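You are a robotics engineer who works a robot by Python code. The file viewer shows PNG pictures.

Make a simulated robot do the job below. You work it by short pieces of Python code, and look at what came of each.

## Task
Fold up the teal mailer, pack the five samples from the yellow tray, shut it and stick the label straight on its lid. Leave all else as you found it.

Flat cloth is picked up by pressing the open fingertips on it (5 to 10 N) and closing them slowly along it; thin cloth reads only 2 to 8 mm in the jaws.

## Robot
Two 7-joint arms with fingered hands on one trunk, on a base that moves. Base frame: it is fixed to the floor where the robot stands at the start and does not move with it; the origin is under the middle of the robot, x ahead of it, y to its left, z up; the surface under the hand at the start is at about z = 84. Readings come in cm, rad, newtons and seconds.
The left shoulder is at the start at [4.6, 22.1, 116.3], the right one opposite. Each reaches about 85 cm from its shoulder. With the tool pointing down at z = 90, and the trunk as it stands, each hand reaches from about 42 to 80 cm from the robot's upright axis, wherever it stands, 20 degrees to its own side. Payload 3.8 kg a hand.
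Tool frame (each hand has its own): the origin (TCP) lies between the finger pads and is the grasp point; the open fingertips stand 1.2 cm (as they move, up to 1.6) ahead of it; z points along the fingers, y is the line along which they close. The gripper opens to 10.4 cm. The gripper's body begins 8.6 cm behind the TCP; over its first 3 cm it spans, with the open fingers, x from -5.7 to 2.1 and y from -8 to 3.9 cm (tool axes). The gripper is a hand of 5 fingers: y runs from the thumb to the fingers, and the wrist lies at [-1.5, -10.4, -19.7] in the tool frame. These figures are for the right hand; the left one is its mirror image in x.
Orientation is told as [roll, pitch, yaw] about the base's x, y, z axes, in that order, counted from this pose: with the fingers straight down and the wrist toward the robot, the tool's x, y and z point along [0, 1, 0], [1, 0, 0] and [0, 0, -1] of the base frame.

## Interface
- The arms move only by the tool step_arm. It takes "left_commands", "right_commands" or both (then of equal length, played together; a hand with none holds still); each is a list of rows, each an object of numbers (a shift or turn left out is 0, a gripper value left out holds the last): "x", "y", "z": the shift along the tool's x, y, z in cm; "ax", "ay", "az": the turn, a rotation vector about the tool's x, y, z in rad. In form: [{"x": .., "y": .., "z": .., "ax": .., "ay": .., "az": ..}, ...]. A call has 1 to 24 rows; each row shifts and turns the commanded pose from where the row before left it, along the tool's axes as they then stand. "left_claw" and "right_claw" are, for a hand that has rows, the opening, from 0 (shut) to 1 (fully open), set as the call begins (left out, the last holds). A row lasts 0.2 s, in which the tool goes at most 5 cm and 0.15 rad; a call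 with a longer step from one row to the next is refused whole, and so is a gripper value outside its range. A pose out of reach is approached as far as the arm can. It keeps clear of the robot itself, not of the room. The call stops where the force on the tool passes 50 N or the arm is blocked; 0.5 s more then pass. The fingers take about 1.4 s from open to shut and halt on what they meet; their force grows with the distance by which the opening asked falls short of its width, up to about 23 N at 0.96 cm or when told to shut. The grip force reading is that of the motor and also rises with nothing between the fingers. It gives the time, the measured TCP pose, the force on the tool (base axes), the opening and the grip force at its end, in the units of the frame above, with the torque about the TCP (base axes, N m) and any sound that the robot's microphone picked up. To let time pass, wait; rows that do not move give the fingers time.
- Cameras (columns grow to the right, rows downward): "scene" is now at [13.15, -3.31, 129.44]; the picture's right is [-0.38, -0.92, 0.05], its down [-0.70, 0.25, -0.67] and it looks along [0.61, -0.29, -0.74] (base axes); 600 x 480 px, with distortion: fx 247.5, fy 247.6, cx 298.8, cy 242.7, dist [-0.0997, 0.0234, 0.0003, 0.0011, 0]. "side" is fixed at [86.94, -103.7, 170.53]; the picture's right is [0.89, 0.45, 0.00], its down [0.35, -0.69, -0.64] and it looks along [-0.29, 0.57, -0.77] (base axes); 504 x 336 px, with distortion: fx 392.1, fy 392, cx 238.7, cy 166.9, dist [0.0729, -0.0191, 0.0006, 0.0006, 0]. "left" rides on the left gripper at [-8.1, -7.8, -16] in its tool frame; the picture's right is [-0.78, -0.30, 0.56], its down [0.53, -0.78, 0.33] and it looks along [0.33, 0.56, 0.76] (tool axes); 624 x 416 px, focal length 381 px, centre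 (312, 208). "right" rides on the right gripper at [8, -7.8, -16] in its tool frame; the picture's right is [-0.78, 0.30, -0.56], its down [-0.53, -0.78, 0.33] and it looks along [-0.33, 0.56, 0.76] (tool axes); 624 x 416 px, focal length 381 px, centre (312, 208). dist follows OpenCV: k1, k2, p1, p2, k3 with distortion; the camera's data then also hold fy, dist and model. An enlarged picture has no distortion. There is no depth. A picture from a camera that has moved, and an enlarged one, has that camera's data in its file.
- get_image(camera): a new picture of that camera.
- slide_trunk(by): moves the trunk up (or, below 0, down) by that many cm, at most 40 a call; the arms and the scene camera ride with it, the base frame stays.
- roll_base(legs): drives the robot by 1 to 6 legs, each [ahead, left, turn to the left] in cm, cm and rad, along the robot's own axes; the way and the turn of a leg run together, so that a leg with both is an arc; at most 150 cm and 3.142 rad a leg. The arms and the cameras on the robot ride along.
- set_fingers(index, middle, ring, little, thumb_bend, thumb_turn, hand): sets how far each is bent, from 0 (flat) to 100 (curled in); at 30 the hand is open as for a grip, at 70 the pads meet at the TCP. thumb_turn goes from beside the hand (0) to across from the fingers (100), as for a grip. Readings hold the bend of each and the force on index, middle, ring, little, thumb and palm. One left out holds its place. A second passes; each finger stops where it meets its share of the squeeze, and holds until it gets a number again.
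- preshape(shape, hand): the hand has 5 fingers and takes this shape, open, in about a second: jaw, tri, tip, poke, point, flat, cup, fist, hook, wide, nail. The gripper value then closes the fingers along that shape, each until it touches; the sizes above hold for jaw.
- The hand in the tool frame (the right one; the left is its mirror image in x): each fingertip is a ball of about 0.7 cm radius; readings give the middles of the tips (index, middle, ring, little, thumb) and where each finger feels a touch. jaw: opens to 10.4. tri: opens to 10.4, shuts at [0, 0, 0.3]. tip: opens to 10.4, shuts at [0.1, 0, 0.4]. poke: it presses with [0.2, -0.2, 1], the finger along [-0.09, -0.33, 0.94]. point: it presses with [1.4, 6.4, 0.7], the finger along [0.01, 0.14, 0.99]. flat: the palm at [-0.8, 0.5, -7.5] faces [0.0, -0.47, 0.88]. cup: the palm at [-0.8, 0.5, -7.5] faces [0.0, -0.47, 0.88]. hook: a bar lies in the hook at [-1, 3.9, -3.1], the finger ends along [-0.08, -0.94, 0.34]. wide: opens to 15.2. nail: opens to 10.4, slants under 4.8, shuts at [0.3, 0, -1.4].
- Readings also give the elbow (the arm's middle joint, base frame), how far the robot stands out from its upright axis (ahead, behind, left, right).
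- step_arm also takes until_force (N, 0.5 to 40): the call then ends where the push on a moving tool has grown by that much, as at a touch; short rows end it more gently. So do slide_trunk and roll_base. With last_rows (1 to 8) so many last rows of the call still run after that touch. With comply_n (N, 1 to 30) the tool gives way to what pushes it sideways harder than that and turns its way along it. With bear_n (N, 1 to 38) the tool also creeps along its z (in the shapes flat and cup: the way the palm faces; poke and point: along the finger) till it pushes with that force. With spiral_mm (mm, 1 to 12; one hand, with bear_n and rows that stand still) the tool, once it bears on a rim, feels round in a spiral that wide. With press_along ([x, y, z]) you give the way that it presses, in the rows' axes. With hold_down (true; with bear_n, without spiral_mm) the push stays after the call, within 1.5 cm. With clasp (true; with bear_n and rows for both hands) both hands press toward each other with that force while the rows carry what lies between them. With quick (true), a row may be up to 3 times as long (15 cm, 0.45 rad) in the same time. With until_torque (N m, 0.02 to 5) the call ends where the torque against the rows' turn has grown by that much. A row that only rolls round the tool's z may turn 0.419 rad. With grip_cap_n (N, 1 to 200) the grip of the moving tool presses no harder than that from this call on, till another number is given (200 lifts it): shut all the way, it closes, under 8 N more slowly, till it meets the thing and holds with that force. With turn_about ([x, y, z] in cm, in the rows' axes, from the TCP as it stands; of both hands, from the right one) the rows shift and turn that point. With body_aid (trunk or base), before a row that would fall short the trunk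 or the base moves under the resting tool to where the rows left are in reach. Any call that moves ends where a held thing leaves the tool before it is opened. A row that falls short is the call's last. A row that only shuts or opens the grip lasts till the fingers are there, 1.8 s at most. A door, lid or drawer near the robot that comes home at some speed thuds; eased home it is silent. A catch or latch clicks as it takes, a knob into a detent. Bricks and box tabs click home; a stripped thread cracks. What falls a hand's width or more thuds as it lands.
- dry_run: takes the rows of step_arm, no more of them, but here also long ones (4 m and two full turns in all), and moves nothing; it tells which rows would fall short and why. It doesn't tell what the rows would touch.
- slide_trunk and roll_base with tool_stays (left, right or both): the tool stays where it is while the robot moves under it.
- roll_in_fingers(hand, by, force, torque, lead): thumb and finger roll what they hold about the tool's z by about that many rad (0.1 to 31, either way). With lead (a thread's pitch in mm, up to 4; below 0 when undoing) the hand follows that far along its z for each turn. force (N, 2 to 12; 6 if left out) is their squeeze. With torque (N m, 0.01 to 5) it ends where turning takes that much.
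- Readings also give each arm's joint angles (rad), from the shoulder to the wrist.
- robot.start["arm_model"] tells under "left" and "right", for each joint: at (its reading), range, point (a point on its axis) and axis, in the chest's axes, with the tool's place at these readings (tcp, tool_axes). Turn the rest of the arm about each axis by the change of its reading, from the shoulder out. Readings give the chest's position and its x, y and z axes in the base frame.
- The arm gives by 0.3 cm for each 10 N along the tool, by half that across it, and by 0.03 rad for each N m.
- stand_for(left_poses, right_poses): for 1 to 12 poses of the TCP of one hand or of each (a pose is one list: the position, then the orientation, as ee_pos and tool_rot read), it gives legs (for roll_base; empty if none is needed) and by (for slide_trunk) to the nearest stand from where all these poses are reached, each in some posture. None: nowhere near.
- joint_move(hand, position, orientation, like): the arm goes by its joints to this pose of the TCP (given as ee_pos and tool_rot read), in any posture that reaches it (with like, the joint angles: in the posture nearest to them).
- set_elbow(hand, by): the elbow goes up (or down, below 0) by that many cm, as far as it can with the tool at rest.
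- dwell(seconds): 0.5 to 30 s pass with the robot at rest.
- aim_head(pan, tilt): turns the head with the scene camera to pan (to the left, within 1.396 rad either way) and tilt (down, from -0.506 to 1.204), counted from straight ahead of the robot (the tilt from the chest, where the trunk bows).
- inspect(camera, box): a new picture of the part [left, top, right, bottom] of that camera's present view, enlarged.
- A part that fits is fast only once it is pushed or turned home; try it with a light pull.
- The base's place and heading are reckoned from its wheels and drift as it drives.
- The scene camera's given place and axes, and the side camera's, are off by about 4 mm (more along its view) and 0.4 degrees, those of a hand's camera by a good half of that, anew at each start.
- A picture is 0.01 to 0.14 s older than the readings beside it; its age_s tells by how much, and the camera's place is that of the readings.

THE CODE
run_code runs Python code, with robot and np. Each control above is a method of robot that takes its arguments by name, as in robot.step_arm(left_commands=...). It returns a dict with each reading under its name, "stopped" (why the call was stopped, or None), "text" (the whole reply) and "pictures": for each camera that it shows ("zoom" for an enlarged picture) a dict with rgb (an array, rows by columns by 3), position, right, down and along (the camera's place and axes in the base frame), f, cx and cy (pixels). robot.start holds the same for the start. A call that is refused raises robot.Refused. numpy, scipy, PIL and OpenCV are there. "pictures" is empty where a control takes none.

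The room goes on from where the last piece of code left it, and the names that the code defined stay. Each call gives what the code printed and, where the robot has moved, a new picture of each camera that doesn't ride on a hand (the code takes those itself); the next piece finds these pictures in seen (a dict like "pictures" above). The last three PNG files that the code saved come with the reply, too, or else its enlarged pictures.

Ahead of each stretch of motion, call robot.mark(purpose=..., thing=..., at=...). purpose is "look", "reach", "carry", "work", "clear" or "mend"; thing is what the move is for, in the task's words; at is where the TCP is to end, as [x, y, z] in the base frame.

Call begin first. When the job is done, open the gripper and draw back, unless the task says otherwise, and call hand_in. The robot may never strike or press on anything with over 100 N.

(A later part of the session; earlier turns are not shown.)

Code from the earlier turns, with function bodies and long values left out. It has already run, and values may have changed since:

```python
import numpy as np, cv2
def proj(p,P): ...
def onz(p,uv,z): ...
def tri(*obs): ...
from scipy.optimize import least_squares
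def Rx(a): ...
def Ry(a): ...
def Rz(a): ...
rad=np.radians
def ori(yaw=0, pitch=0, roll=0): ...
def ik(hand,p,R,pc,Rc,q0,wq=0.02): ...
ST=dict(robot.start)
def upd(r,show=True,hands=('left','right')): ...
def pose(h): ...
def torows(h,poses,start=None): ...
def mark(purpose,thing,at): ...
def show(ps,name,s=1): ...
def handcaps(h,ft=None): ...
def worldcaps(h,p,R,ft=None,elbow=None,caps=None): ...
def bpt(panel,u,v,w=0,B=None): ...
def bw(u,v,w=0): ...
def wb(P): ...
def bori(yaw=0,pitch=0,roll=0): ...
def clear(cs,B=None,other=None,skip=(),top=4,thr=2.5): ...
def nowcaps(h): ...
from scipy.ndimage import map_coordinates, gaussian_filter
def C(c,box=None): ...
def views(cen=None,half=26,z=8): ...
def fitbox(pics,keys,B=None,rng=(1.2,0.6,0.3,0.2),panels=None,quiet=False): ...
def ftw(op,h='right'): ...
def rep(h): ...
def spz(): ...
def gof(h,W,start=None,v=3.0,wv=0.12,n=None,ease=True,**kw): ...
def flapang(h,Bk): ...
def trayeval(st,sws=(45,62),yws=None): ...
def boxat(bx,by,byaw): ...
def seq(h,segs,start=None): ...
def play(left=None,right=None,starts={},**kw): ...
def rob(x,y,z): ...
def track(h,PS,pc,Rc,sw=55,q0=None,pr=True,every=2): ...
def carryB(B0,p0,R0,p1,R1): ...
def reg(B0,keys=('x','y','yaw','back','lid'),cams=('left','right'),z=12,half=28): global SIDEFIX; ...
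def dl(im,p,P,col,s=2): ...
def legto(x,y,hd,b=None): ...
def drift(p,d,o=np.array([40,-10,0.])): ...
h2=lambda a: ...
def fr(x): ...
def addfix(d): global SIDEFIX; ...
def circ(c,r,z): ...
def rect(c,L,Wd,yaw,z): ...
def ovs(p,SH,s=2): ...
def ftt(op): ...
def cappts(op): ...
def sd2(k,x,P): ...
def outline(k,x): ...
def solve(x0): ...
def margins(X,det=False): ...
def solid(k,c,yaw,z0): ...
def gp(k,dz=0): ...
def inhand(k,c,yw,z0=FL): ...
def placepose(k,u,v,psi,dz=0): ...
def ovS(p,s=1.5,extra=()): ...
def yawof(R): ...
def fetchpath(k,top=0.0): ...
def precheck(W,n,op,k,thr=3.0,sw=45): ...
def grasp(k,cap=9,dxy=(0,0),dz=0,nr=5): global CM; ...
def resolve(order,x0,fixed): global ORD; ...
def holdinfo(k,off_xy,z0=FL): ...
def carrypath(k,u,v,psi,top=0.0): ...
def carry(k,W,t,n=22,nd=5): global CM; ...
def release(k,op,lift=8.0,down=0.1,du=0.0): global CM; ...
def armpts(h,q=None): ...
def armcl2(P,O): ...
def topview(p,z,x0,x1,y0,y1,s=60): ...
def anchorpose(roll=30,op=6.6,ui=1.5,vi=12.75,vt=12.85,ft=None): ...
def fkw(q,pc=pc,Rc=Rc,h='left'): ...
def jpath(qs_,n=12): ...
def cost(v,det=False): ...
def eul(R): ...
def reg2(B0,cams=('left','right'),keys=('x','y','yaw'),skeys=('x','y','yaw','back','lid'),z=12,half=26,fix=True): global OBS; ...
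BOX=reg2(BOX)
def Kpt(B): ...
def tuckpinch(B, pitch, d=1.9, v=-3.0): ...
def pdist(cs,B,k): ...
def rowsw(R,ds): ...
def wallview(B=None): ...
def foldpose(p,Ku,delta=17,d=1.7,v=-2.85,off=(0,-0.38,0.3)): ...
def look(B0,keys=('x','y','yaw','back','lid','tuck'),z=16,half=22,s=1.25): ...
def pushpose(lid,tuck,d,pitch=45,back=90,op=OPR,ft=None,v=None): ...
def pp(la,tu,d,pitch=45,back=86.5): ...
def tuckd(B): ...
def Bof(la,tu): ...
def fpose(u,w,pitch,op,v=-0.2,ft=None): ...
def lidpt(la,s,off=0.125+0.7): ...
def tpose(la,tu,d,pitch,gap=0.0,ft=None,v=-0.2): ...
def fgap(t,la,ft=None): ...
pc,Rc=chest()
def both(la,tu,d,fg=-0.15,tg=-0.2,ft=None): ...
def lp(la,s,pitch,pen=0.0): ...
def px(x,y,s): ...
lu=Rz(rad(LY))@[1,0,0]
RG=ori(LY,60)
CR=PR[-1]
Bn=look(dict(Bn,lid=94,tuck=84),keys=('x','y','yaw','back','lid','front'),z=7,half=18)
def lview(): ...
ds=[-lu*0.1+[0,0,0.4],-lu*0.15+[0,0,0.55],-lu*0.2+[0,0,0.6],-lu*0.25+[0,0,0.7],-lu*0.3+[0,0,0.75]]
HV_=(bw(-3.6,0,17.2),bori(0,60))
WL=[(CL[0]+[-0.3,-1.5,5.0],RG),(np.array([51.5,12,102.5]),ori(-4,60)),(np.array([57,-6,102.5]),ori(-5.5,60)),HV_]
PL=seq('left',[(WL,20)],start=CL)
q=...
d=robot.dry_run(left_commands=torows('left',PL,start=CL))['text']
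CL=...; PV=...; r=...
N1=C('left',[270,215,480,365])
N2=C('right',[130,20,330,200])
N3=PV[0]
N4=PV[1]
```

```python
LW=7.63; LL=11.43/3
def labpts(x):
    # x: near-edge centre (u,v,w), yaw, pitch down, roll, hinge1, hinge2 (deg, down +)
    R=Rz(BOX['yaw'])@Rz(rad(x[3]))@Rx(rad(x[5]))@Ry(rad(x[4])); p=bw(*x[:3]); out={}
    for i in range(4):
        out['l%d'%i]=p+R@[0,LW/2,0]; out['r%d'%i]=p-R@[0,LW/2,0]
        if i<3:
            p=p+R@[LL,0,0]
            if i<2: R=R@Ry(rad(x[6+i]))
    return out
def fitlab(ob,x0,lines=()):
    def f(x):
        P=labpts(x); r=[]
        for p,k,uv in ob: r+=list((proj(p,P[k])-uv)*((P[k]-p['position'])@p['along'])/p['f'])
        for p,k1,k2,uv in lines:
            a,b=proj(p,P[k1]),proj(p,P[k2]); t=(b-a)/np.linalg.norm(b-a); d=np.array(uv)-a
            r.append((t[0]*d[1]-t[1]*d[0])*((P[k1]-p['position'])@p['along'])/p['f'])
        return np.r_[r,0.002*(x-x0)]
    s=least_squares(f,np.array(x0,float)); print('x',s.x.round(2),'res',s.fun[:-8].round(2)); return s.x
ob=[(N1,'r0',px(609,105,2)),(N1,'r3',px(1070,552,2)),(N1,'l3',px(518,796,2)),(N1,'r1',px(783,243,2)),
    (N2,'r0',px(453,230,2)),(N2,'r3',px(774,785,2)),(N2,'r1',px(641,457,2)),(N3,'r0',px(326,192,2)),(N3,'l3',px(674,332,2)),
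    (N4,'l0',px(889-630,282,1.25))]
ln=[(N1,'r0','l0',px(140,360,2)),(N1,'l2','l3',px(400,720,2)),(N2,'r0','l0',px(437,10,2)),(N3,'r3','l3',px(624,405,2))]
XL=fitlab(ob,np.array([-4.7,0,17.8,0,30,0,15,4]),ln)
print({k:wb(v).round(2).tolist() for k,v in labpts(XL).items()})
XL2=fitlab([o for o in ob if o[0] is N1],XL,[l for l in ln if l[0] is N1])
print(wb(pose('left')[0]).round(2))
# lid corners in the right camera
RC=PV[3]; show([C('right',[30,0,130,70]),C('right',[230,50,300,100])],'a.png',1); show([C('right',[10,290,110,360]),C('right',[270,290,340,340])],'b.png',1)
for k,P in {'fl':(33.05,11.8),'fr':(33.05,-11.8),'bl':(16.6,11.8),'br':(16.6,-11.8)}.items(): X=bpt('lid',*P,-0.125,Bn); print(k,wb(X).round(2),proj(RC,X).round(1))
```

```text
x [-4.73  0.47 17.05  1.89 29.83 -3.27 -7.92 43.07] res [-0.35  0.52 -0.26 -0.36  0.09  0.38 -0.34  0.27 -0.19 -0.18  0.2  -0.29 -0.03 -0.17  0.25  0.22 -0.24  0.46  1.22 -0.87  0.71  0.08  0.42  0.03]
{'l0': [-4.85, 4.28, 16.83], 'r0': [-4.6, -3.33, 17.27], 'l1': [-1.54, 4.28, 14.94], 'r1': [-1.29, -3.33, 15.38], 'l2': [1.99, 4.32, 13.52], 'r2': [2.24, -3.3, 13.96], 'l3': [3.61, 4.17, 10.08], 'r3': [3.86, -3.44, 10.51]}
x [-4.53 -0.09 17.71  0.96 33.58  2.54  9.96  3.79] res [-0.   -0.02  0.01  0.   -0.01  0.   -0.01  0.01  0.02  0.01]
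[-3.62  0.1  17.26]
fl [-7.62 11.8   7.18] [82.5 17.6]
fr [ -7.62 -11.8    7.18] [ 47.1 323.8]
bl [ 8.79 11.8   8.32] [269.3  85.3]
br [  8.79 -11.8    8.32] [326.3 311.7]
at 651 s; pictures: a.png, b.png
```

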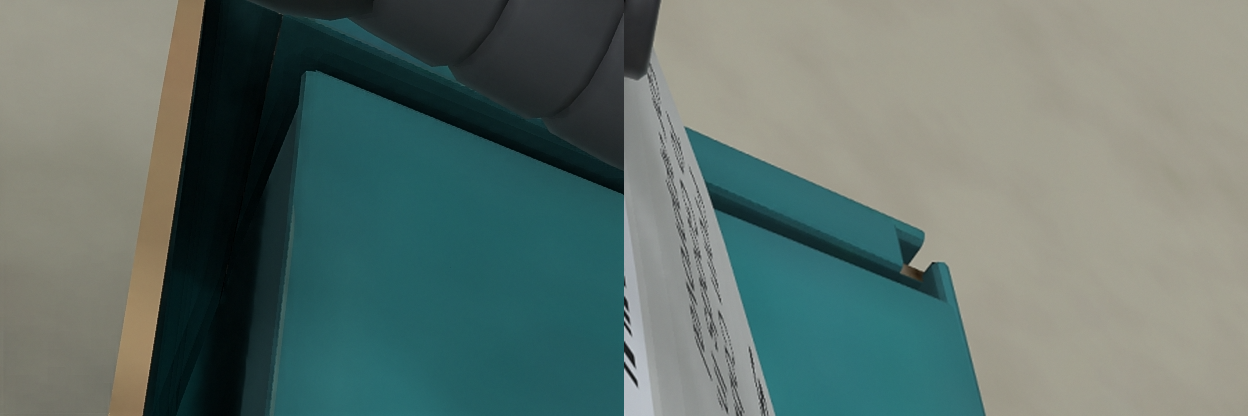

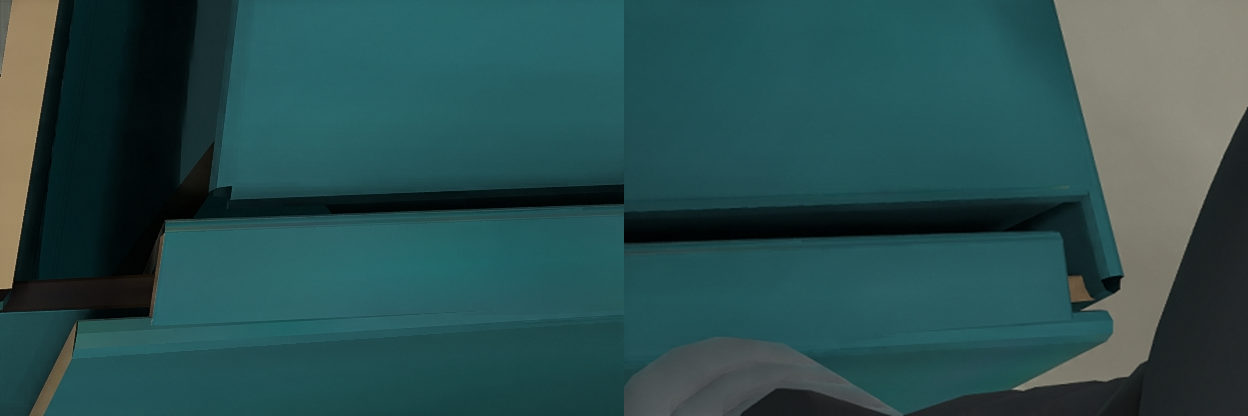

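```python
ob[-1]=(N4,'l3',ob[-1][2])
XL=fitlab(ob,XL2,ln); print({k:wb(v).round(2).tolist() for k,v in labpts(XL).items()})
for nm,pp_ in (('right',N2),('side',N3)):
    print(nm,[ (k,(proj(p,labpts(XL)[k])-uv).round(1).tolist()) for p,k,uv in ob if p is pp_])
R1,R2,R3,R4=C('right',[30,0,130,70]),C('right',[230,50,300,100]),C('right',[10,290,110,360]),C('right',[270,290,340,340])
S=N4
print('lid fl',[ (wb(x[0]).round(2),np.round(x[1],2)) for x in [tri((R1,(305,72)),(S,px(678-630,456,1.25)))]])
for nm,(p,uv,w) in {'fl':(R1,(305,72),7.55),'fr':(R3,(215,199),7.55),'bl':(R2,(955-624,300),8.3),'br':(R4,(1102-624,200),8.3),'bl_wall':(R2,(945-624,263),8.3),'br_wall':(R4,(1122-624,277),8.3)}.items():
    print(nm,wb(onz(p,uv,84.35+w)).round(2))
print('side bl_wall',wb(onz(N3,px(919,302,2),84.35+8.3)).round(2),'scene bl_wall',wb(onz(S,px(719-630,248,1.25),84.35+8.3)).round(2),'scene br_wall',wb(onz(S,px(1219-630,319,1.25),84.35+8.3)).round(2))
X=tri((R2,(945-624,263)),(N3,px(917,300,2)),(S,px(720-630,248,1.25))); print(wb(X[0]).round(2),np.round(X[1],2))
X=tri((R4,(1120-624,277)),(S,px(1217-630,319,1.25)),(PV[2],px(688,293,1.15))); print(wb(X[0]).round(2),np.round(X[1],2))
```

```text
x [-4.67 -0.12 17.85  0.33 33.4   3.14 12.66 -0.81] res [-0.07 -0.09  0.   -0.02 -0.09 -0.11 -0.05 -0.06 -0.04 -0.08 -0.02 -0.05 -0.05  0.01 -0.05  0.23  0.01  0.21 -0.13  0.07 -0.1  -0.    0.05 -0.05]
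{'l0': [-4.69, 3.69, 18.06], 'r0': [-4.65, -3.93, 17.64], 'l1': [-1.51, 3.82, 15.96], 'r1': [-1.47, -3.8, 15.54], 'l2': [1.13, 3.99, 13.22], 'r2': [1.17, -3.63, 12.8], 'l3': [3.81, 4.15, 10.52], 'r3': [3.85, -3.47, 10.1]}
right [('r0', [-2.2, -4.0]), ('r3', [-0.6, -1.5]), ('r1', [-2.0, 0.2])]
side [('r0', [-0.9, 4.1]), ('l3', [0.1, 3.4])]
lid fl [(array([-7.83, 11.9 ,  7.61]), array([0.18, 0.18]))]
fl [-7.94 11.73  7.55]
fr [ -7.8  -11.9    7.55]
bl [ 8.5  11.55  8.3 ]
br [  8.62 -11.96   8.3 ]
bl_wall [ 8.49 12.2   8.3 ]
br_wall [  8.63 -12.62   8.3 ]
side bl_wall [ 8.77 12.5   8.3 ] scene bl_wall [ 8.51 12.41  8.3 ] scene br_wall [  8.73 -12.46   8.3 ]
[ 8.65 12.42  8.25] [0.09 0.13 0.06]
[  8.97 -12.61   7.97] [0.1  0.18 0.23]
at 651 s; pictures: 2043_zoom.png, 2044_zoom.png, 2045_zoom.png
```

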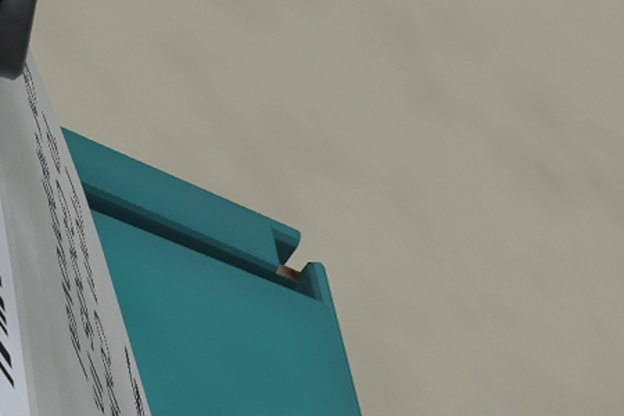

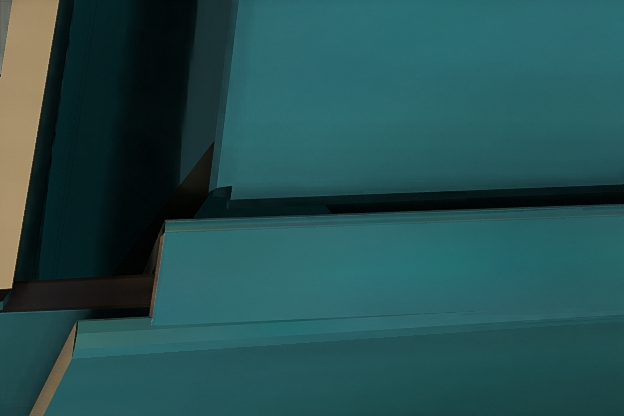

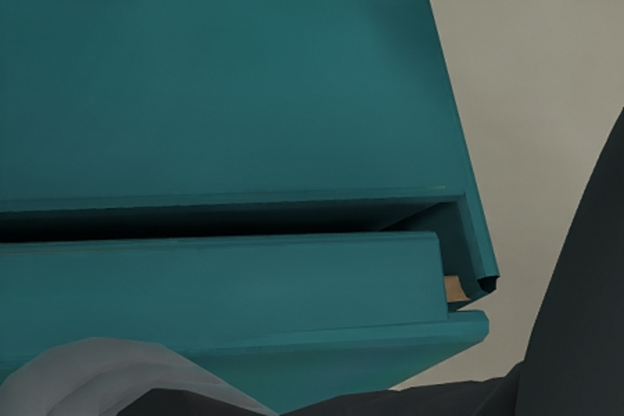

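```python
XM=XL.copy(); XM[3]=0.6; XM[5]=2.9; XM[4]=33.5
def seg0R(x): return Rz(BOX['yaw'])@Rz(rad(x[3]))@Rx(rad(x[5]))@Ry(rad(x[4]))
pH,RH=pose('left'); P=labpts(XM); H1=RH.T@((P['l1']+P['r1'])/2-pH); RS=RH.T@seg0R(XM)
lidw=lambda u: 7.55+(u+7.8)/16.55*0.75
UF=0.45+5.72; VC=-0.1
def lay(al,phi,lift=0.0,rad_=7.6):
    h=bw(UF-rad_*np.cos(rad(al)),VC,lidw(UF)+0.04+rad_*np.sin(rad(al))+lift)
    R=Rz(BOX['yaw'])@Ry(rad(phi))@RS.T; return (h-R@H1,R)
q=np.array(ST['left_joint angles'])
for a in [(45.5,33.5,0.6),(45.5,33.5,0),(35,33.5,0),(22,35,0),(10,39,0),(1.5,42,0)]:
    t=lay(*a); q,e,el,wr=ik('left',*t,pc,Rc,q); print(a,wb(t[0]).round(2),np.round(np.degrees(eul(t[1])),1),round(e,2),clear(worldcaps('left',*t,elbow=el,caps=handcaps('left')),BOX,other=nowcaps('right'),thr=2))
T0=lay(45.5,33.5,0.6); mark('carry','label',T0[0])
PL=seq('left',[([T0],6)]); r=play(left=PL); CL=PL[-1]
N1=C('left',[270,215,480,365]); N2=C('right',[140,40,340,220]); V=views(cen=bw(1,0,11),half=11); N3,N4=V
P=labpts(XM); pN,RN=pose('left'); PN={k:pN+RN@RH.T@(v-pH) for k,v in P.items()}; print({k:wb(v).round(2).tolist() for k,v in PN.items()})
SH=[np.array([PN[k] for k in('l0','l1','l2','l3','r3','r2','r1','r0','l0')])]
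show([ovs(N1,SH,1.1),ovs(N2,SH,1.1)],'a.png',1); show([ovs(N3,SH,1.3),ovs(N4,SH,1.1)],'b.png',1)
```

```text
(45.5, 33.5, 0.6) [-1.28  0.08 15.75] [ -5.6 -60.   -1.9] 0.0 []
(45.5, 33.5, 0) [-1.28  0.08 15.15] [ -5.6 -60.   -1.9] 0.0 []
(35, 33.5, 0) [-2.18  0.08 14.09] [ -5.6 -60.   -1.9] 0.0 []
(22, 35, 0) [-2.96  0.08 12.63] [ -5.4 -58.5  -2.1] 0.0 []
(10, 39, 0) [-3.28  0.08 11.25] [ -4.9 -54.5  -2.5] 0.0 [(1.8, 'thc', 'lid')]
(1.5, 42, 0) [-3.3   0.08 10.23] [ -4.6 -51.5  -2.7] 0.0 [(0.8, 'thc', 'lid')]
t 652.6 stopped: None {'left_touch': [[-0.84, -0.12, 0.43], [0.87, 0.02, 0.4], None, None, [0.02, -0.15, 0.31]], "left joints allow a turn about the tool's z of": [2.269, -0.524]}
  left [63.33, -18.78, 100.05] [ -5.8 -60.   -1.7] F [-0.5, -0.1, 0.4] w 0.0 ff [2.5, 2.0, 0.0, 0.1, 4.2, 0.1] elb [ 28.  15. 103.]
{'l0': [-2.31, 3.64, 16.29], 'r0': [-2.31, -3.99, 16.3], 'l1': [0.87, 3.64, 14.19], 'r1': [0.87, -3.99, 14.2], 'l2': [3.51, 3.63, 11.45], 'r2': [3.52, -4.0, 11.46], 'l3': [6.2, 3.63, 8.74], 'r3': [6.2, -4.0, 8.76]}
at 653 s; pictures: scene, side, a.png, b.png
```

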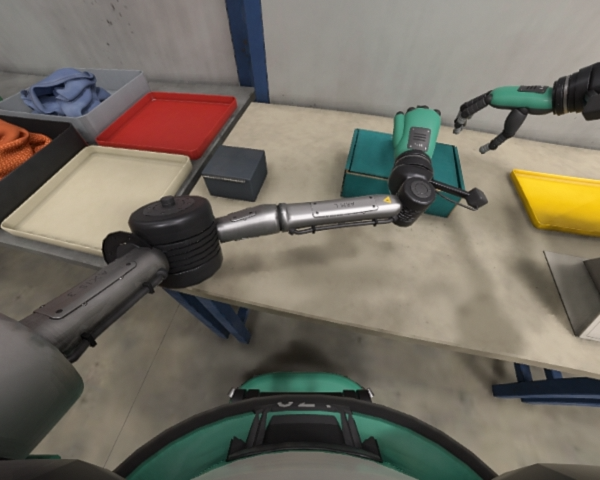

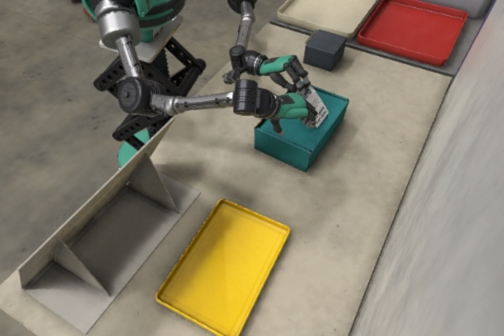

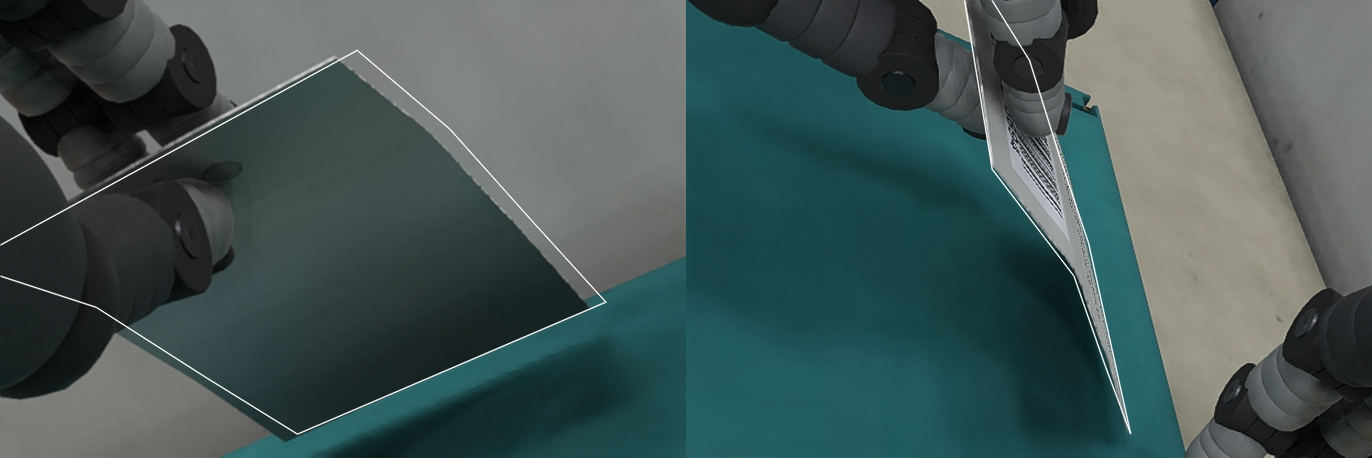

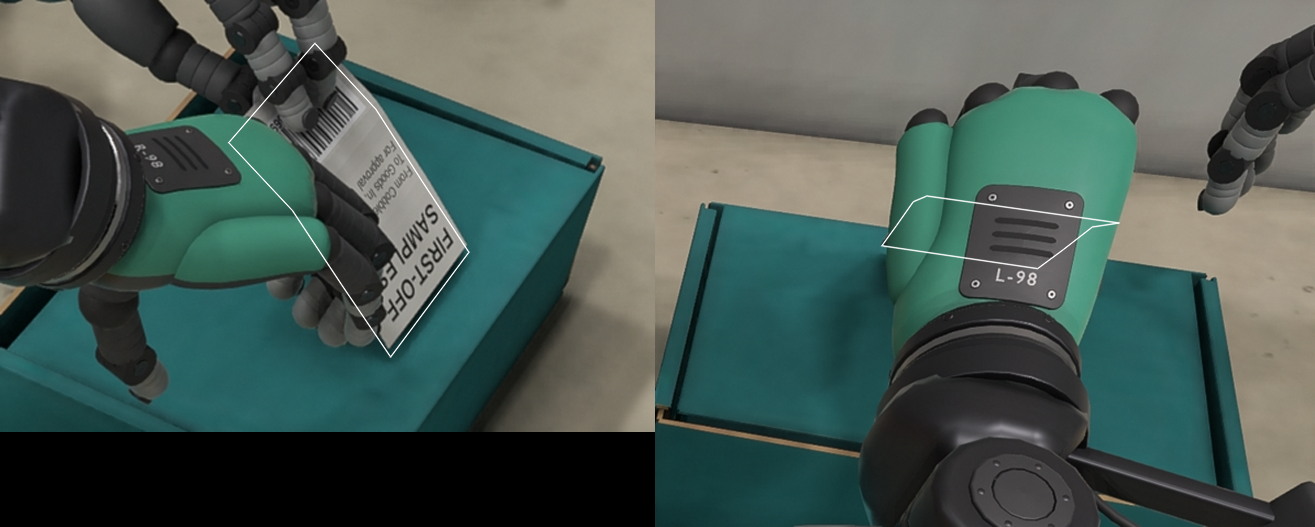

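```python
w1=int(624*1.1)
ob=[(N1,'r0',px(336,58,1.1)),(N1,'r3',px(589,306,1.1)),(N1,'l3',px(285,442,1.1)),
    (N2,'r0',px(993-w1,168,1.1)),(N2,'r3',px(1128-w1,433,1.1)),(N3,'l3',px(467,251,1.3)),(N3,'r3',px(390,350,1.3))]
ln=[(N1,'r0','l0',px(77,198,1.1))]
X2=fitlab(ob,np.array([-2.3,-0.1,16.3,0,33.5,0,12,0]),ln); print({k:wb(v).round(2).tolist() for k,v in labpts(X2).items()})
show([C('right',[200,130,340,230]),C('side',[300,95,340,130])],'a.png',1.2)
```

```text
x [-2.25  0.07 16.27  0.33 27.57 -0.64 18.97  5.61] res [ 0.1  -0.03  0.13  0.01  0.09 -0.01  0.03 -0.14 -0.03 -0.21  0.02 -0.1   0.03  0.09  0.09]
{'l0': [-2.27, 3.88, 16.23], 'r0': [-2.23, -3.75, 16.32], 'l1': [1.11, 3.88, 14.47], 'r1': [1.15, -3.75, 14.55], 'l2': [3.73, 3.87, 11.7], 'r2': [3.77, -3.76, 11.79], 'l3': [6.07, 3.85, 8.69], 'r3': [6.11, -3.78, 8.78]}
at 653 s; pictures: a.png
```

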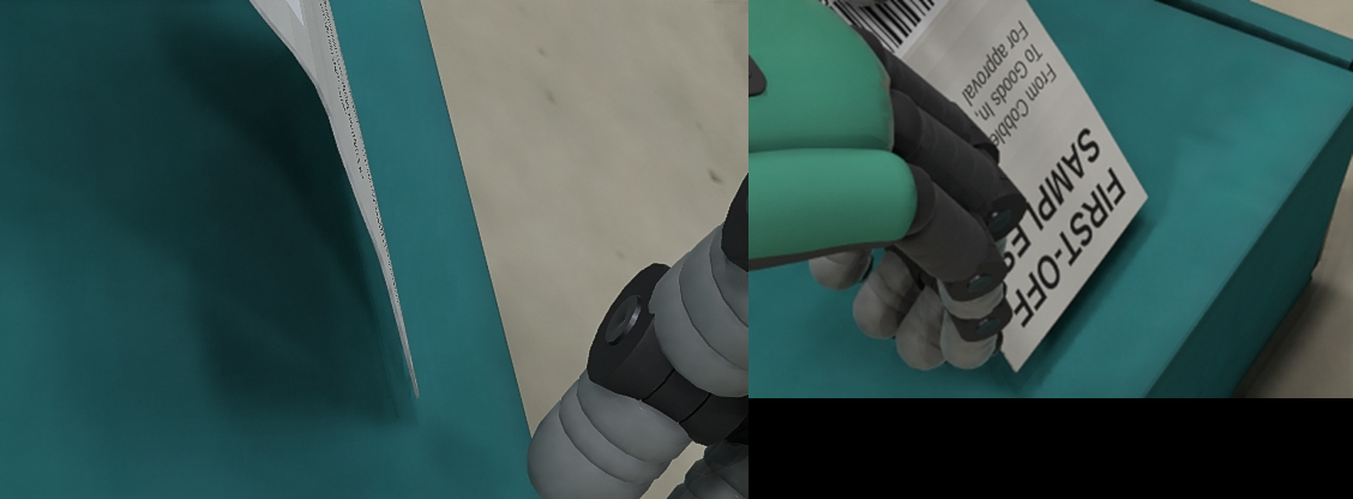

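```python
VC=-0.18
WL=[lay(45,33.5,0,7.63),lay(35,33.5,0,7.63),lay(22,35,0,7.62),lay(10,39,0,7.61),lay(2.0,41.5,0,7.6)]
mark('carry','label',WL[-1][0])
PL=seq('left',[(WL,14)],start=CL); r=play(left=PL,starts={'left':CL}); CL=PL[-1]
def lv2():
    N1=C('left',[230,190,530,390]); N2=C('right',[70,60,370,280]); V=views(cen=bw(0.5,0,8.5),half=11)
    tg=[np.array([bw(u,v,lidw(u)+0.08) for u,v in[(-5.27,3.72),(6.17,3.72),(6.17,-3.92),(-5.27,-3.92),(-5.27,3.72)]])]
    show([N1['rgb'],N2['rgb']],'a.png',1.15); show([ovs(N2,tg,1.1),ovs(V[0],tg,1.35)],'b.png',1); return N1,N2,V[0],V[1]
N1,N2,N3,N4=lv2()
```

```text
t 655.8 stopped: None {'left_touch': [[-0.95, -0.09, 0.38], [0.98, 0.04, 0.3], None, None, [0.0, -0.13, 0.33]], "left joints allow a turn about the tool's z of": [2.094, -0.524]}
  left [61.23, -18.71, 94.59] [ -5.  -52.1  -2.5] F [-0.4, -0.5, 0.2] w 0.0 ff [2.3, 2.1, 0.0, 0.0, 4.3, 0.1] elb [ 27.  16. 101.]
at 656 s; pictures: scene, side, a.png, b.png
```

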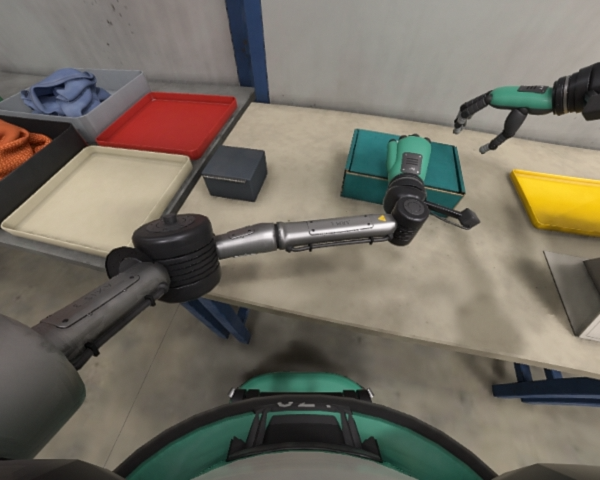

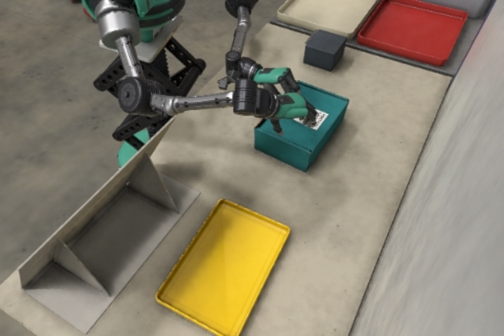

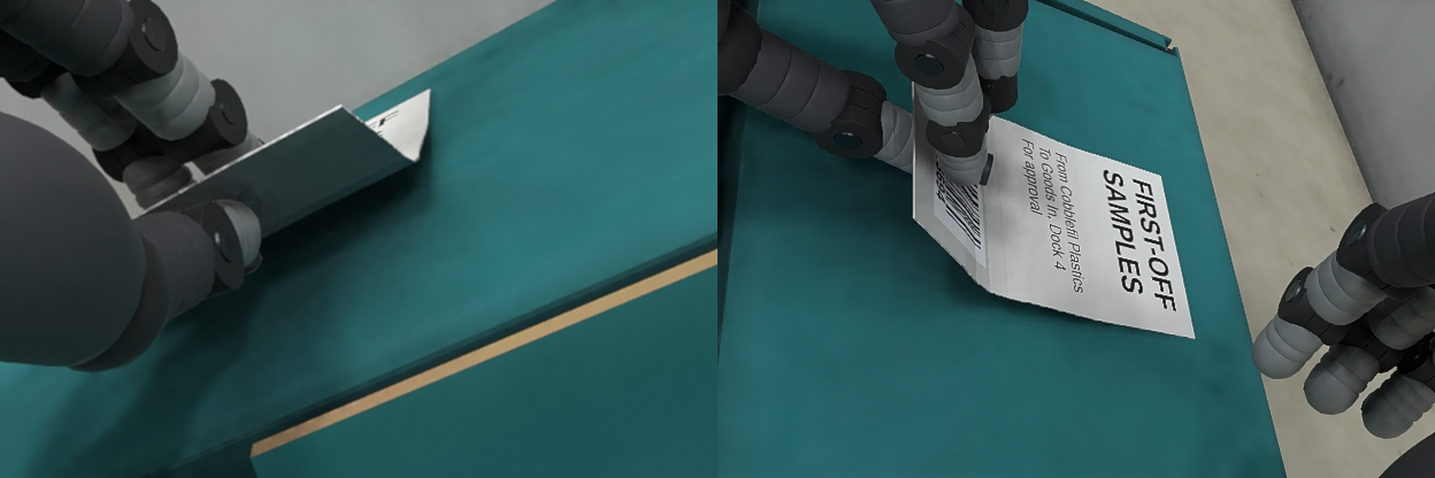

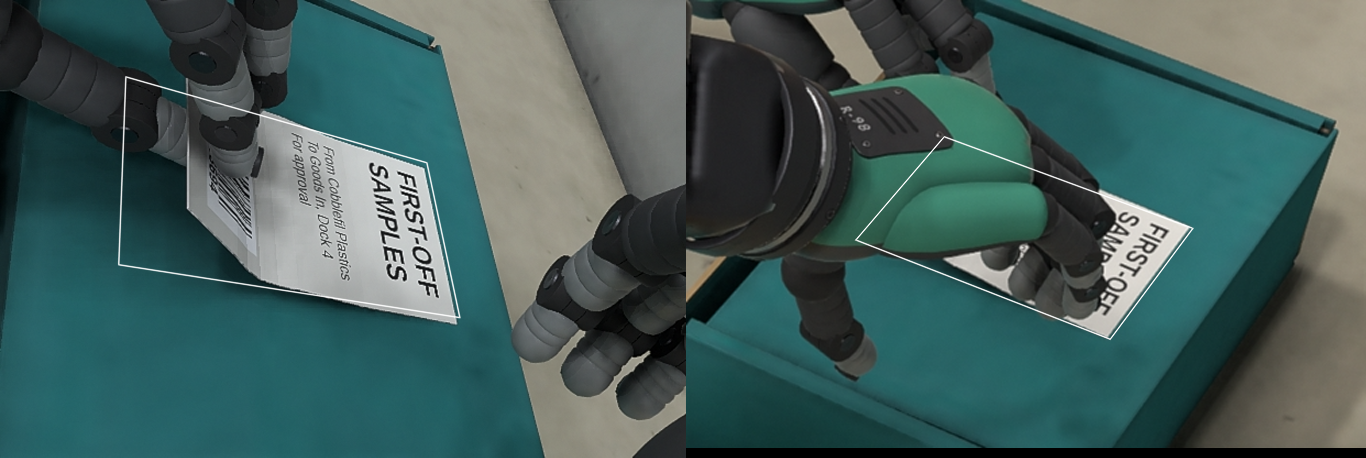

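```python
OP3=2.8; FT3=ftw(OP3,'right')
def dab(u,v,yaw,h=0.0,pitch=0):
    R=Rz(BOX['yaw'])@Ry(rad(-2.6))@ori(yaw,pitch); return (bw(u,v,lidw(u)+0.08+1.15+h),R)
for yaw,pt in [(62,0),(70,0),(80,0),(90,0),(70,8)]:
    t=dab(4.1,-0.1,yaw,0,pt); q,e,el,wr=ik('right',*t,pc,Rc,np.array(ST['right_joint angles']))
    print(yaw,pt,[wb(t[0]+t[1]@f).round(1).tolist() for f in FT3[[0,1,2,4]]],el.round(0),round(e,2),q.round(2),clear(worldcaps('right',*t,elbow=el,caps=handcaps('right',FT3)),BOX,other=nowcaps('left'),skip=('lid',),thr=5,top=4))
print(ST['right_joint angles'],ST['right_elbow'],clear(nowcaps('right'),BOX,thr=6))
```

```text
62 0 [[4.6, 2.0, 9.0], [6.1, 1.2, 9.0], [7.5, 0.6, 9.5], [3.1, -2.0, 9.0]] [ 33. -36. 103.] 0.0 [ 1.07  0.55 -0.43  1.17  1.11 -1.39 -0.65] [(1.0, 'f2c', 'back'), (3.6, 'thb', 'other:f0c'), (3.8, 'tha', 'other:f0b'), (3.8, 'tha', 'other:f1a')]
70 0 [[4.3, 2.1, 9.0], [5.9, 1.5, 9.0], [7.4, 1.0, 9.5], [3.4, -2.2, 9.0]] [ 33. -35. 104.] 0.0 [ 1.13  0.53 -0.44  1.07  1.17 -1.44 -0.83] [(1.1, 'f2c', 'back'), (4.0, 'thb', 'other:f0c'), (4.2, 'tha', 'other:f0b'), (4.2, 'tha', 'other:f1a')]
80 0 [[3.9, 2.1, 8.9], [5.6, 1.8, 9.0], [7.2, 1.6, 9.5], [3.7, -2.3, 9.0]] [ 35. -34. 106.] 0.0 [ 1.2   0.48 -0.46  0.92  1.22 -1.51 -1.04] [(1.3, 'f2c', 'back'), (4.2, 'elbow', 'other:cam'), (4.5, 'thb', 'other:f0c'), (4.7, 'tha', 'other:f0b')]
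90 0 [[3.5, 2.0, 8.9], [5.2, 2.0, 9.0], [6.8, 2.1, 9.4], [4.1, -2.3, 9.0]] [ 36. -32. 108.] 0.0 [ 1.3   0.43 -0.47  0.73  1.24 -1.59 -1.27] [(1.6, 'f2c', 'back'), (3.8, 'elbow', 'other:cam'), (4.5, 'f0a', 'other:f1b'), (4.6, 'palm0', 'other:f1a')]
70 8 [[4.3, 2.1, 9.2], [5.9, 1.5, 9.3], [7.4, 1.0, 9.8], [3.4, -2.1, 8.7]] [ 32. -37. 103.] 0.0 [ 1.04  0.57 -0.38  1.13  1.28 -1.36 -0.88] [(1.4, 'f2c', 'back'), (3.9, 'thb', 'other:f0c'), (4.0, 'tha', 'other:f0b'), (4.3, 'tha', 'other:f0a')]
[0.88, 0.801, -0.134, 1.283, 1.447, -1.442, -0.829] [27.77, -43.5, 102.77] [(3.1, 'forearm', 'card'), (4.3, 'thc', 'pR'), (4.3, 'thc', 'sR'), (4.7, 'thc', 'iR')]
at 656 s; pictures: none, as the robot has not moved
```

```python
D1=dab(3.85,-0.1,68)
W=[(bw(3.3,-4.5,13.0),bori(66,5)),dab(3.85,-0.1,68,1.8),dab(3.85,-0.1,68,0.5)]
mark('reach','label',D1[0])
PR=seq('right',[(W,10)],start=CR); r=play(right=PR,starts={'right':CR},right_claw=OP3/15.2); CR=PR[-1]
mark('work','label',D1[0])
r=upd(robot.step_arm(right_commands=[dict(z=0.3)]*4,until_force=4),hands=('right',))
r=upd(robot.step_arm(right_commands=[dict(z=0)]*5,bear_n=10,hold_down=True)); rep('right')
N1,N2,N3,N4=lv2()
```

```text
t 658.3 stopped: None {'left_touch': [[-0.9, -0.1, 0.38], [0.93, 0.03, 0.27], None, None, [-0.01, -0.08, 0.34]], "right joints allow a turn about the tool's z of": [2.443, -0.524]}
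  right [68.32, -19.61, 94.06] [-2.2 -1.4 62.1] F [0.0, -1.2, 0.1] w 2.64 ff [0.0, 0.0, 0.0, 0.1, 0.0, 0.0] elb [ 33. -36. 104.]
t 659.5 stopped: stopped in row 4 (right hand): the force on the tool changed by as much as was asked; the commanded pose now lies on the row's line, as far along as the tool got {'left_touch': [[-0.79, -0.14, 0.34], [0.86, -0.06, 0.3], None, None, [0.07, -0.11, 0.32]], "right joints allow a turn about the tool's z of": [2.443, -0.524], 'stopped in row 4 (right hand)': "the force on the tool changed by as much as was asked; the commanded pose now lies on the row's line, as far along as the tool got"}
  right [68.44, -19.57, 93.57] [-2.2 -1.3 62.1] F [-0.3, 0.6, 0.0] w 2.99 ff [0.0, 0.1, 0.0, 0.1, 0.1, 0.1] elb [ 33. -36. 104.]
t 661.1 stopped: None {'left_mean force': [0.35, -0.18, 0.2], 'left_touch': [[-0.8, -0.14, 0.39], [0.99, -0.01, 0.33], None, None, [0.03, -0.07, 0.11]], 'right_mean force': [-0.81, -1.2, 8.62], 'right_still pressing with': 10, 'right_touch': [None, None, None, None, [0.23, -2.49, 1.23]], "right joints allow a turn about the tool's z of": [2.793, -0.524]}
  left [60.96, -18.73, 94.53] [ -5.  -52.1  -2.5] F [0.5, 0.1, 0.3] w 0.0 ff [2.6, 2.1, 0.1, 0.0, 4.4, 0.1] elb [ 27.  16. 101.]
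  right [68.4, -19.54, 93.57] [-2.5 -1.2 62.2] F [-0.4, -0.3, 10.6] w 2.82 ff [0.1, 0.0, 0.0, 0.0, 10.8, 0.0] elb [ 33. -36. 104.]
right tcp [ 3.87 -0.2   9.22] touch [None, None, None, None, [2.8, -2.43, 7.93]] F [-0.4, -0.3, 10.6] [0.1, 0.0, 0.0, 0.0, 10.8, 0.0]
at 661 s; pictures: scene, side, a.png, b.png
```

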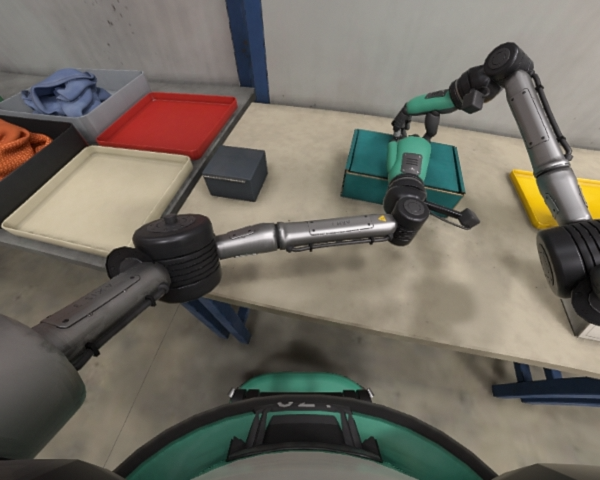

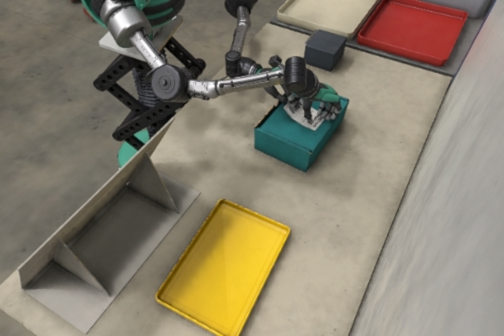

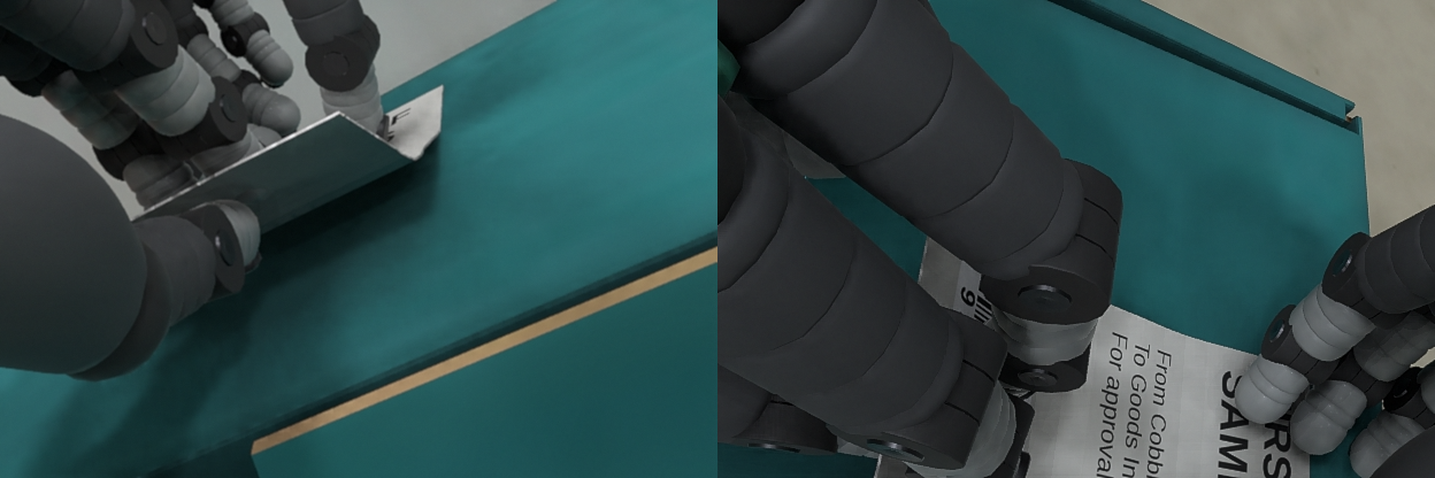

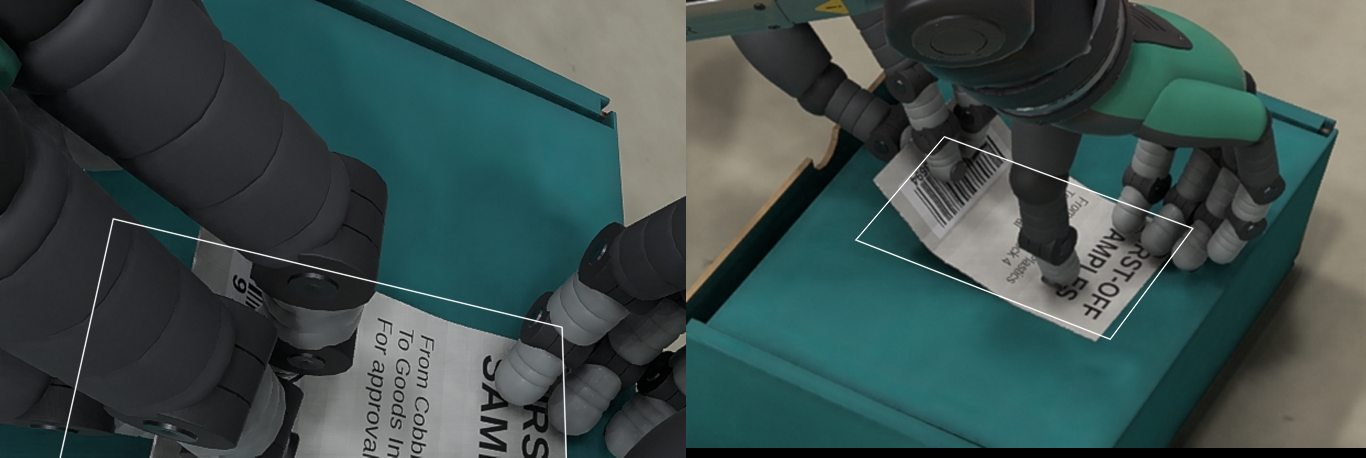

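```python
Bn=fitbox(views(cen=bw(0,0,7),half=18)+[C('left'),C('right')],['x','y','yaw'],dict(Bn,lid=95.2,back=87.4,front=86.8))
def lidtop(p,s=45,u0=-9,u1=10,v0=-13.5,v1=13.5,off=0.08):
    U,V=np.meshgrid(np.arange(u1,u0,-1/s),np.arange(v1,v0,-1/s),indexing='ij'); Wd=np.stack([U,V,lidw(U)+off],-1)@Rz(BOX['yaw']).T+BOX['c']
    q=proj(p,Wd).astype(np.float32); im=cv2.remap(p['rgb'],q[...,0],q[...,1],cv2.INTER_CUBIC)
    f=lambda u,v:(int(round((v1-v)*s)),int(round((u1-u)*s)))
    cv2.rectangle(im,f(-5.27,3.72),f(6.17,-3.92),(255,60,60),1); cv2.rectangle(im,f(-7.8,11.7),f(8.75,-11.9),(255,255,0),1); return im
S1=views(cen=bw(1,0,8),half=10)[0]; R1=C('right',[150,110,450,340])
show([lidtop(S1,45,-6,10,-8,8),lidtop(R1,45,-6,10,-8,8)],'a.png',1)
show([C('left',[370,200,460,260]),C('side',[300,105,336,131])],'b.png',1.2); show([C('right')],'c.png',1.8)
```

```text
{'x': 64.55, 'y': -18.91, 'yaw': -5.88} n 484 med 0.057
at 661 s; pictures: a.png, b.png, c.png
```

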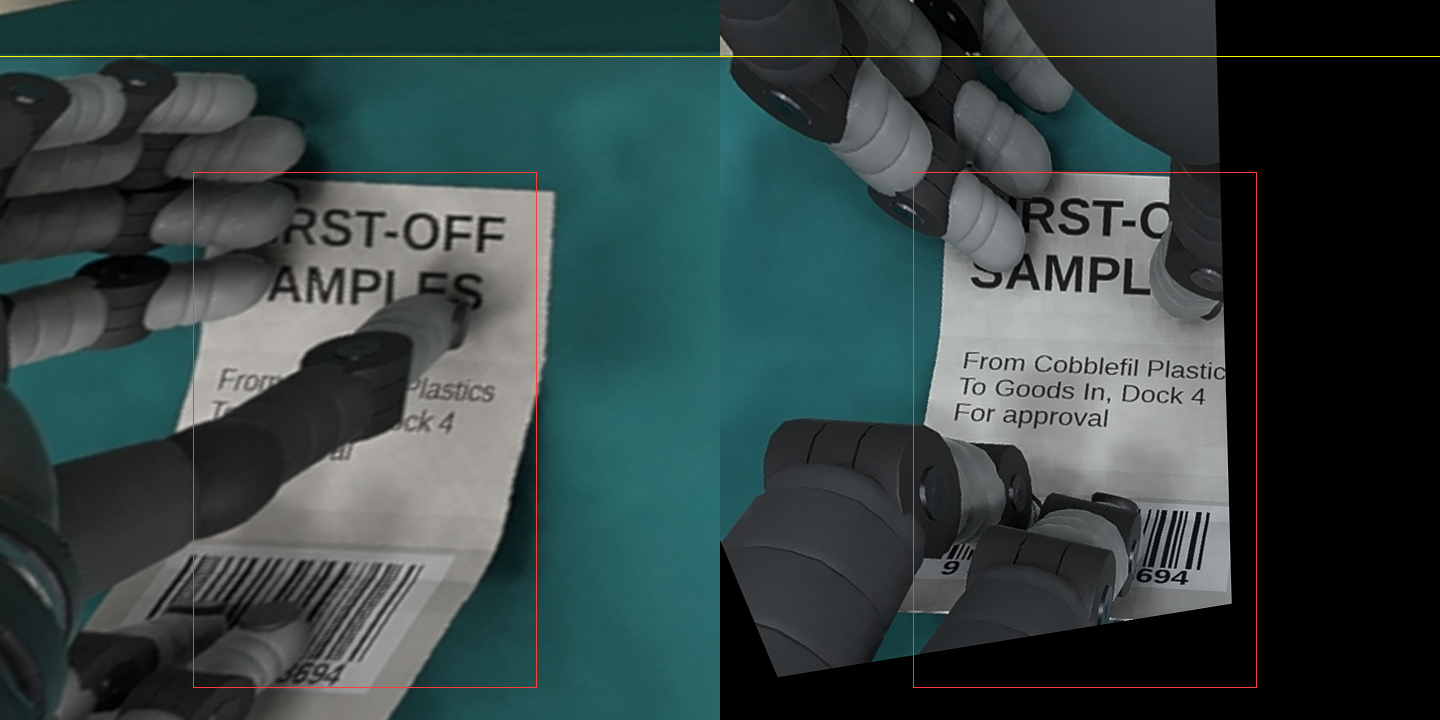

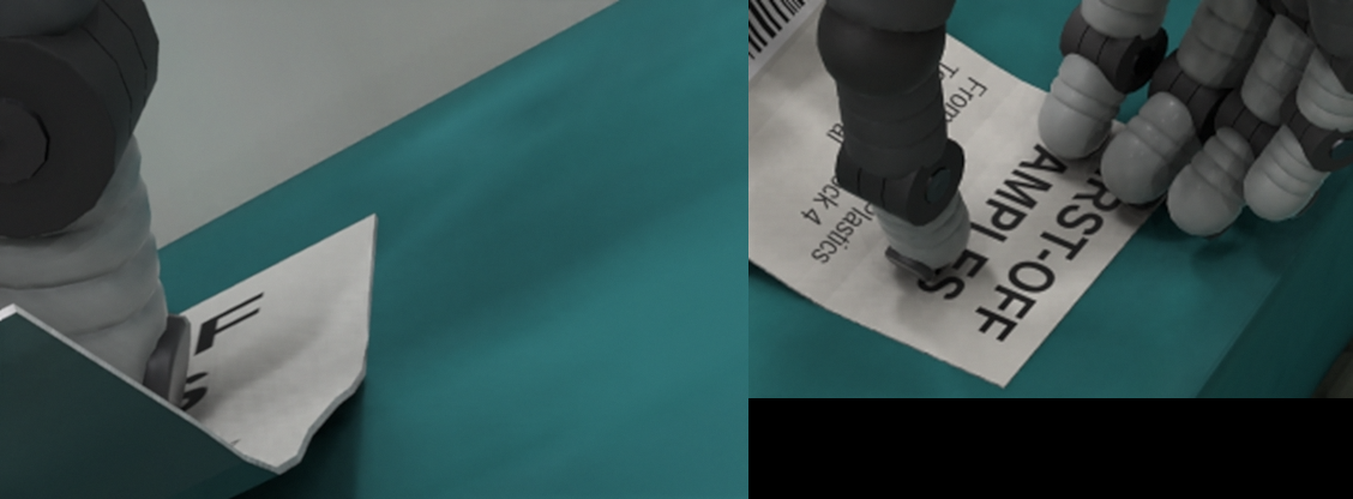

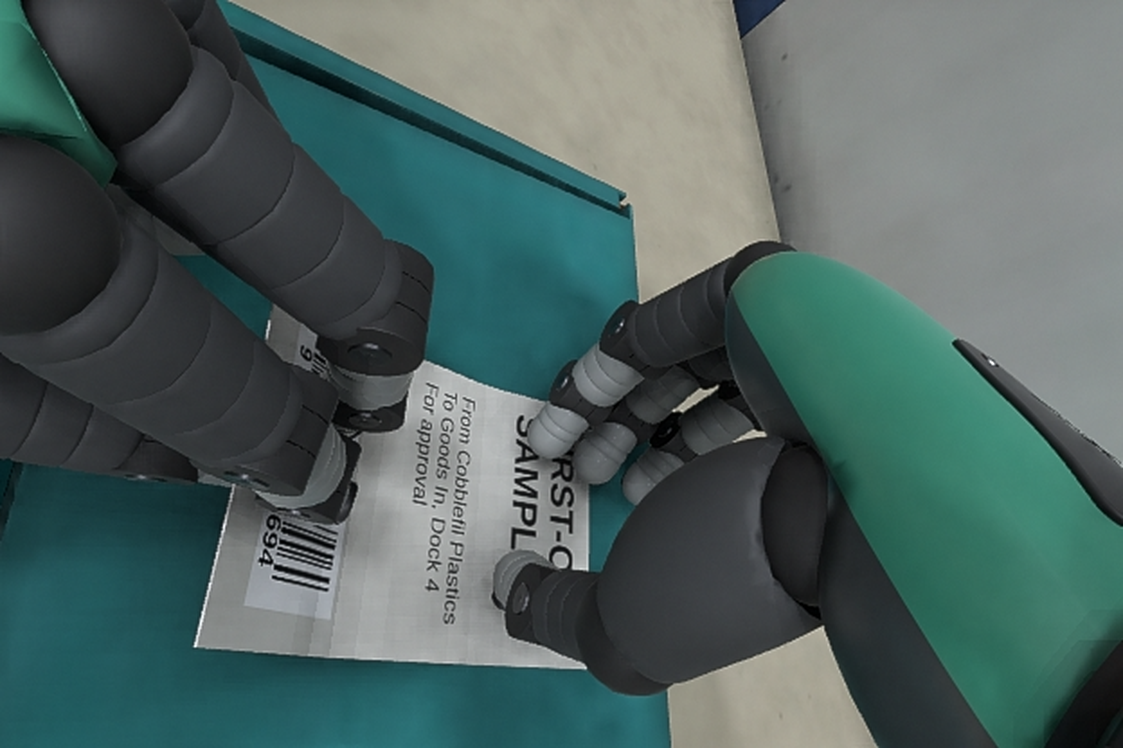

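```python
def edgefit(im,s,u1,v1,axis,pos,rng,half=0.6,ch=None):
    # axis 'u': edge of constant u (scan along rows); returns slope deg (ccw +) and position
    g=cv2.GaussianBlur(im.astype(float)@np.array(ch or [1,0,0.]),(0,0),1.2); pts=[]
    for t in np.arange(rng[0],rng[1],0.1):
        a=np.arange(pos-half,pos+half,0.5/s)
        r,c=((u1-a)*s,np.full_like(a,(v1-t)*s)) if axis=='u' else (np.full_like(a,(u1-t)*s),(v1-a)*s)
        pr=map_coordinates(g,[r,c],order=1); d=np.abs(np.gradient(pr)); j=d.argmax(); w=slice(max(j-6,0),j+7); pts.append((t,(a[w]*d[w]).sum()/d[w].sum()))
    pts=np.array(pts); k=np.ones(len(pts),bool)
    for _ in range(4):
        c=np.polyfit(*pts[k].T,1); e=np.abs(np.polyval(c,pts[:,0])-pts[:,1]); k=e<max(2.5*np.median(e),0.01)
    return round(np.degrees(np.arctan(c[0]))*(-1 if axis=='u' else 1),2),round(np.polyval(c,np.mean(rng)),2),round(np.median(e),3)
def lidraw(p,s=45,u0=-9,u1=10,v0=-13.5,v1=13.5,off=0.08):
    U,V=np.meshgrid(np.arange(u1,u0,-1/s),np.arange(v1,v0,-1/s),indexing='ij'); Wd=np.stack([U,V,lidw(U)+off],-1)@Rz(BOX['yaw']).T+BOX['c']
    q=proj(p,Wd).astype(np.float32); return cv2.remap(p['rgb'],q[...,0],q[...,1],cv2.INTER_CUBIC)
def meas1():
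    S=views(cen=bw(1,0,8),half=15)[0]; I=lidraw(S); I2=lidraw(views(cen=bw(2,-1,8),half=7)[0])
    print('side: far edge',edgefit(I2,45,10,13.5,'u',5.85,(-3.9,0.5)),'right edge',edgefit(I2,45,10,13.5,'v',-4.2,(2.7,5.5)),'| lid back',edgefit(I,45,10,13.5,'u',8.75,(-11,11),0.4,[0,1,0]),'lid front',edgefit(I,45,10,13.5,'u',-7.8,(-10,-3),0.4,[0,1,0]))
    J=lidraw(C('right',[150,150,450,400]))
    print('right cam: left edge',edgefit(J,45,10,13.5,'v',3.1,(2.6,4.3)),'far edge',edgefit(J,45,10,13.5,'u',6.1,(-1.8,0.5))); return I,J
I,J=meas1(); show([I],'a.png',1)
```

```text
side: far edge (np.float64(-2.57), np.float64(5.86), np.float64(0.001)) right edge (np.float64(-3.4), np.float64(-4.22), np.float64(0.007)) | lid back (np.float64(0.22), np.float64(8.8), np.float64(0.007)) lid front (np.float64(0.2), np.float64(-7.96), np.float64(0.004))
right cam: left edge (np.float64(-2.89), np.float64(3.08), np.float64(0.004)) far edge (np.float64(5.41), np.float64(5.88), np.float64(0.233))
at 661 s; pictures: a.png
```

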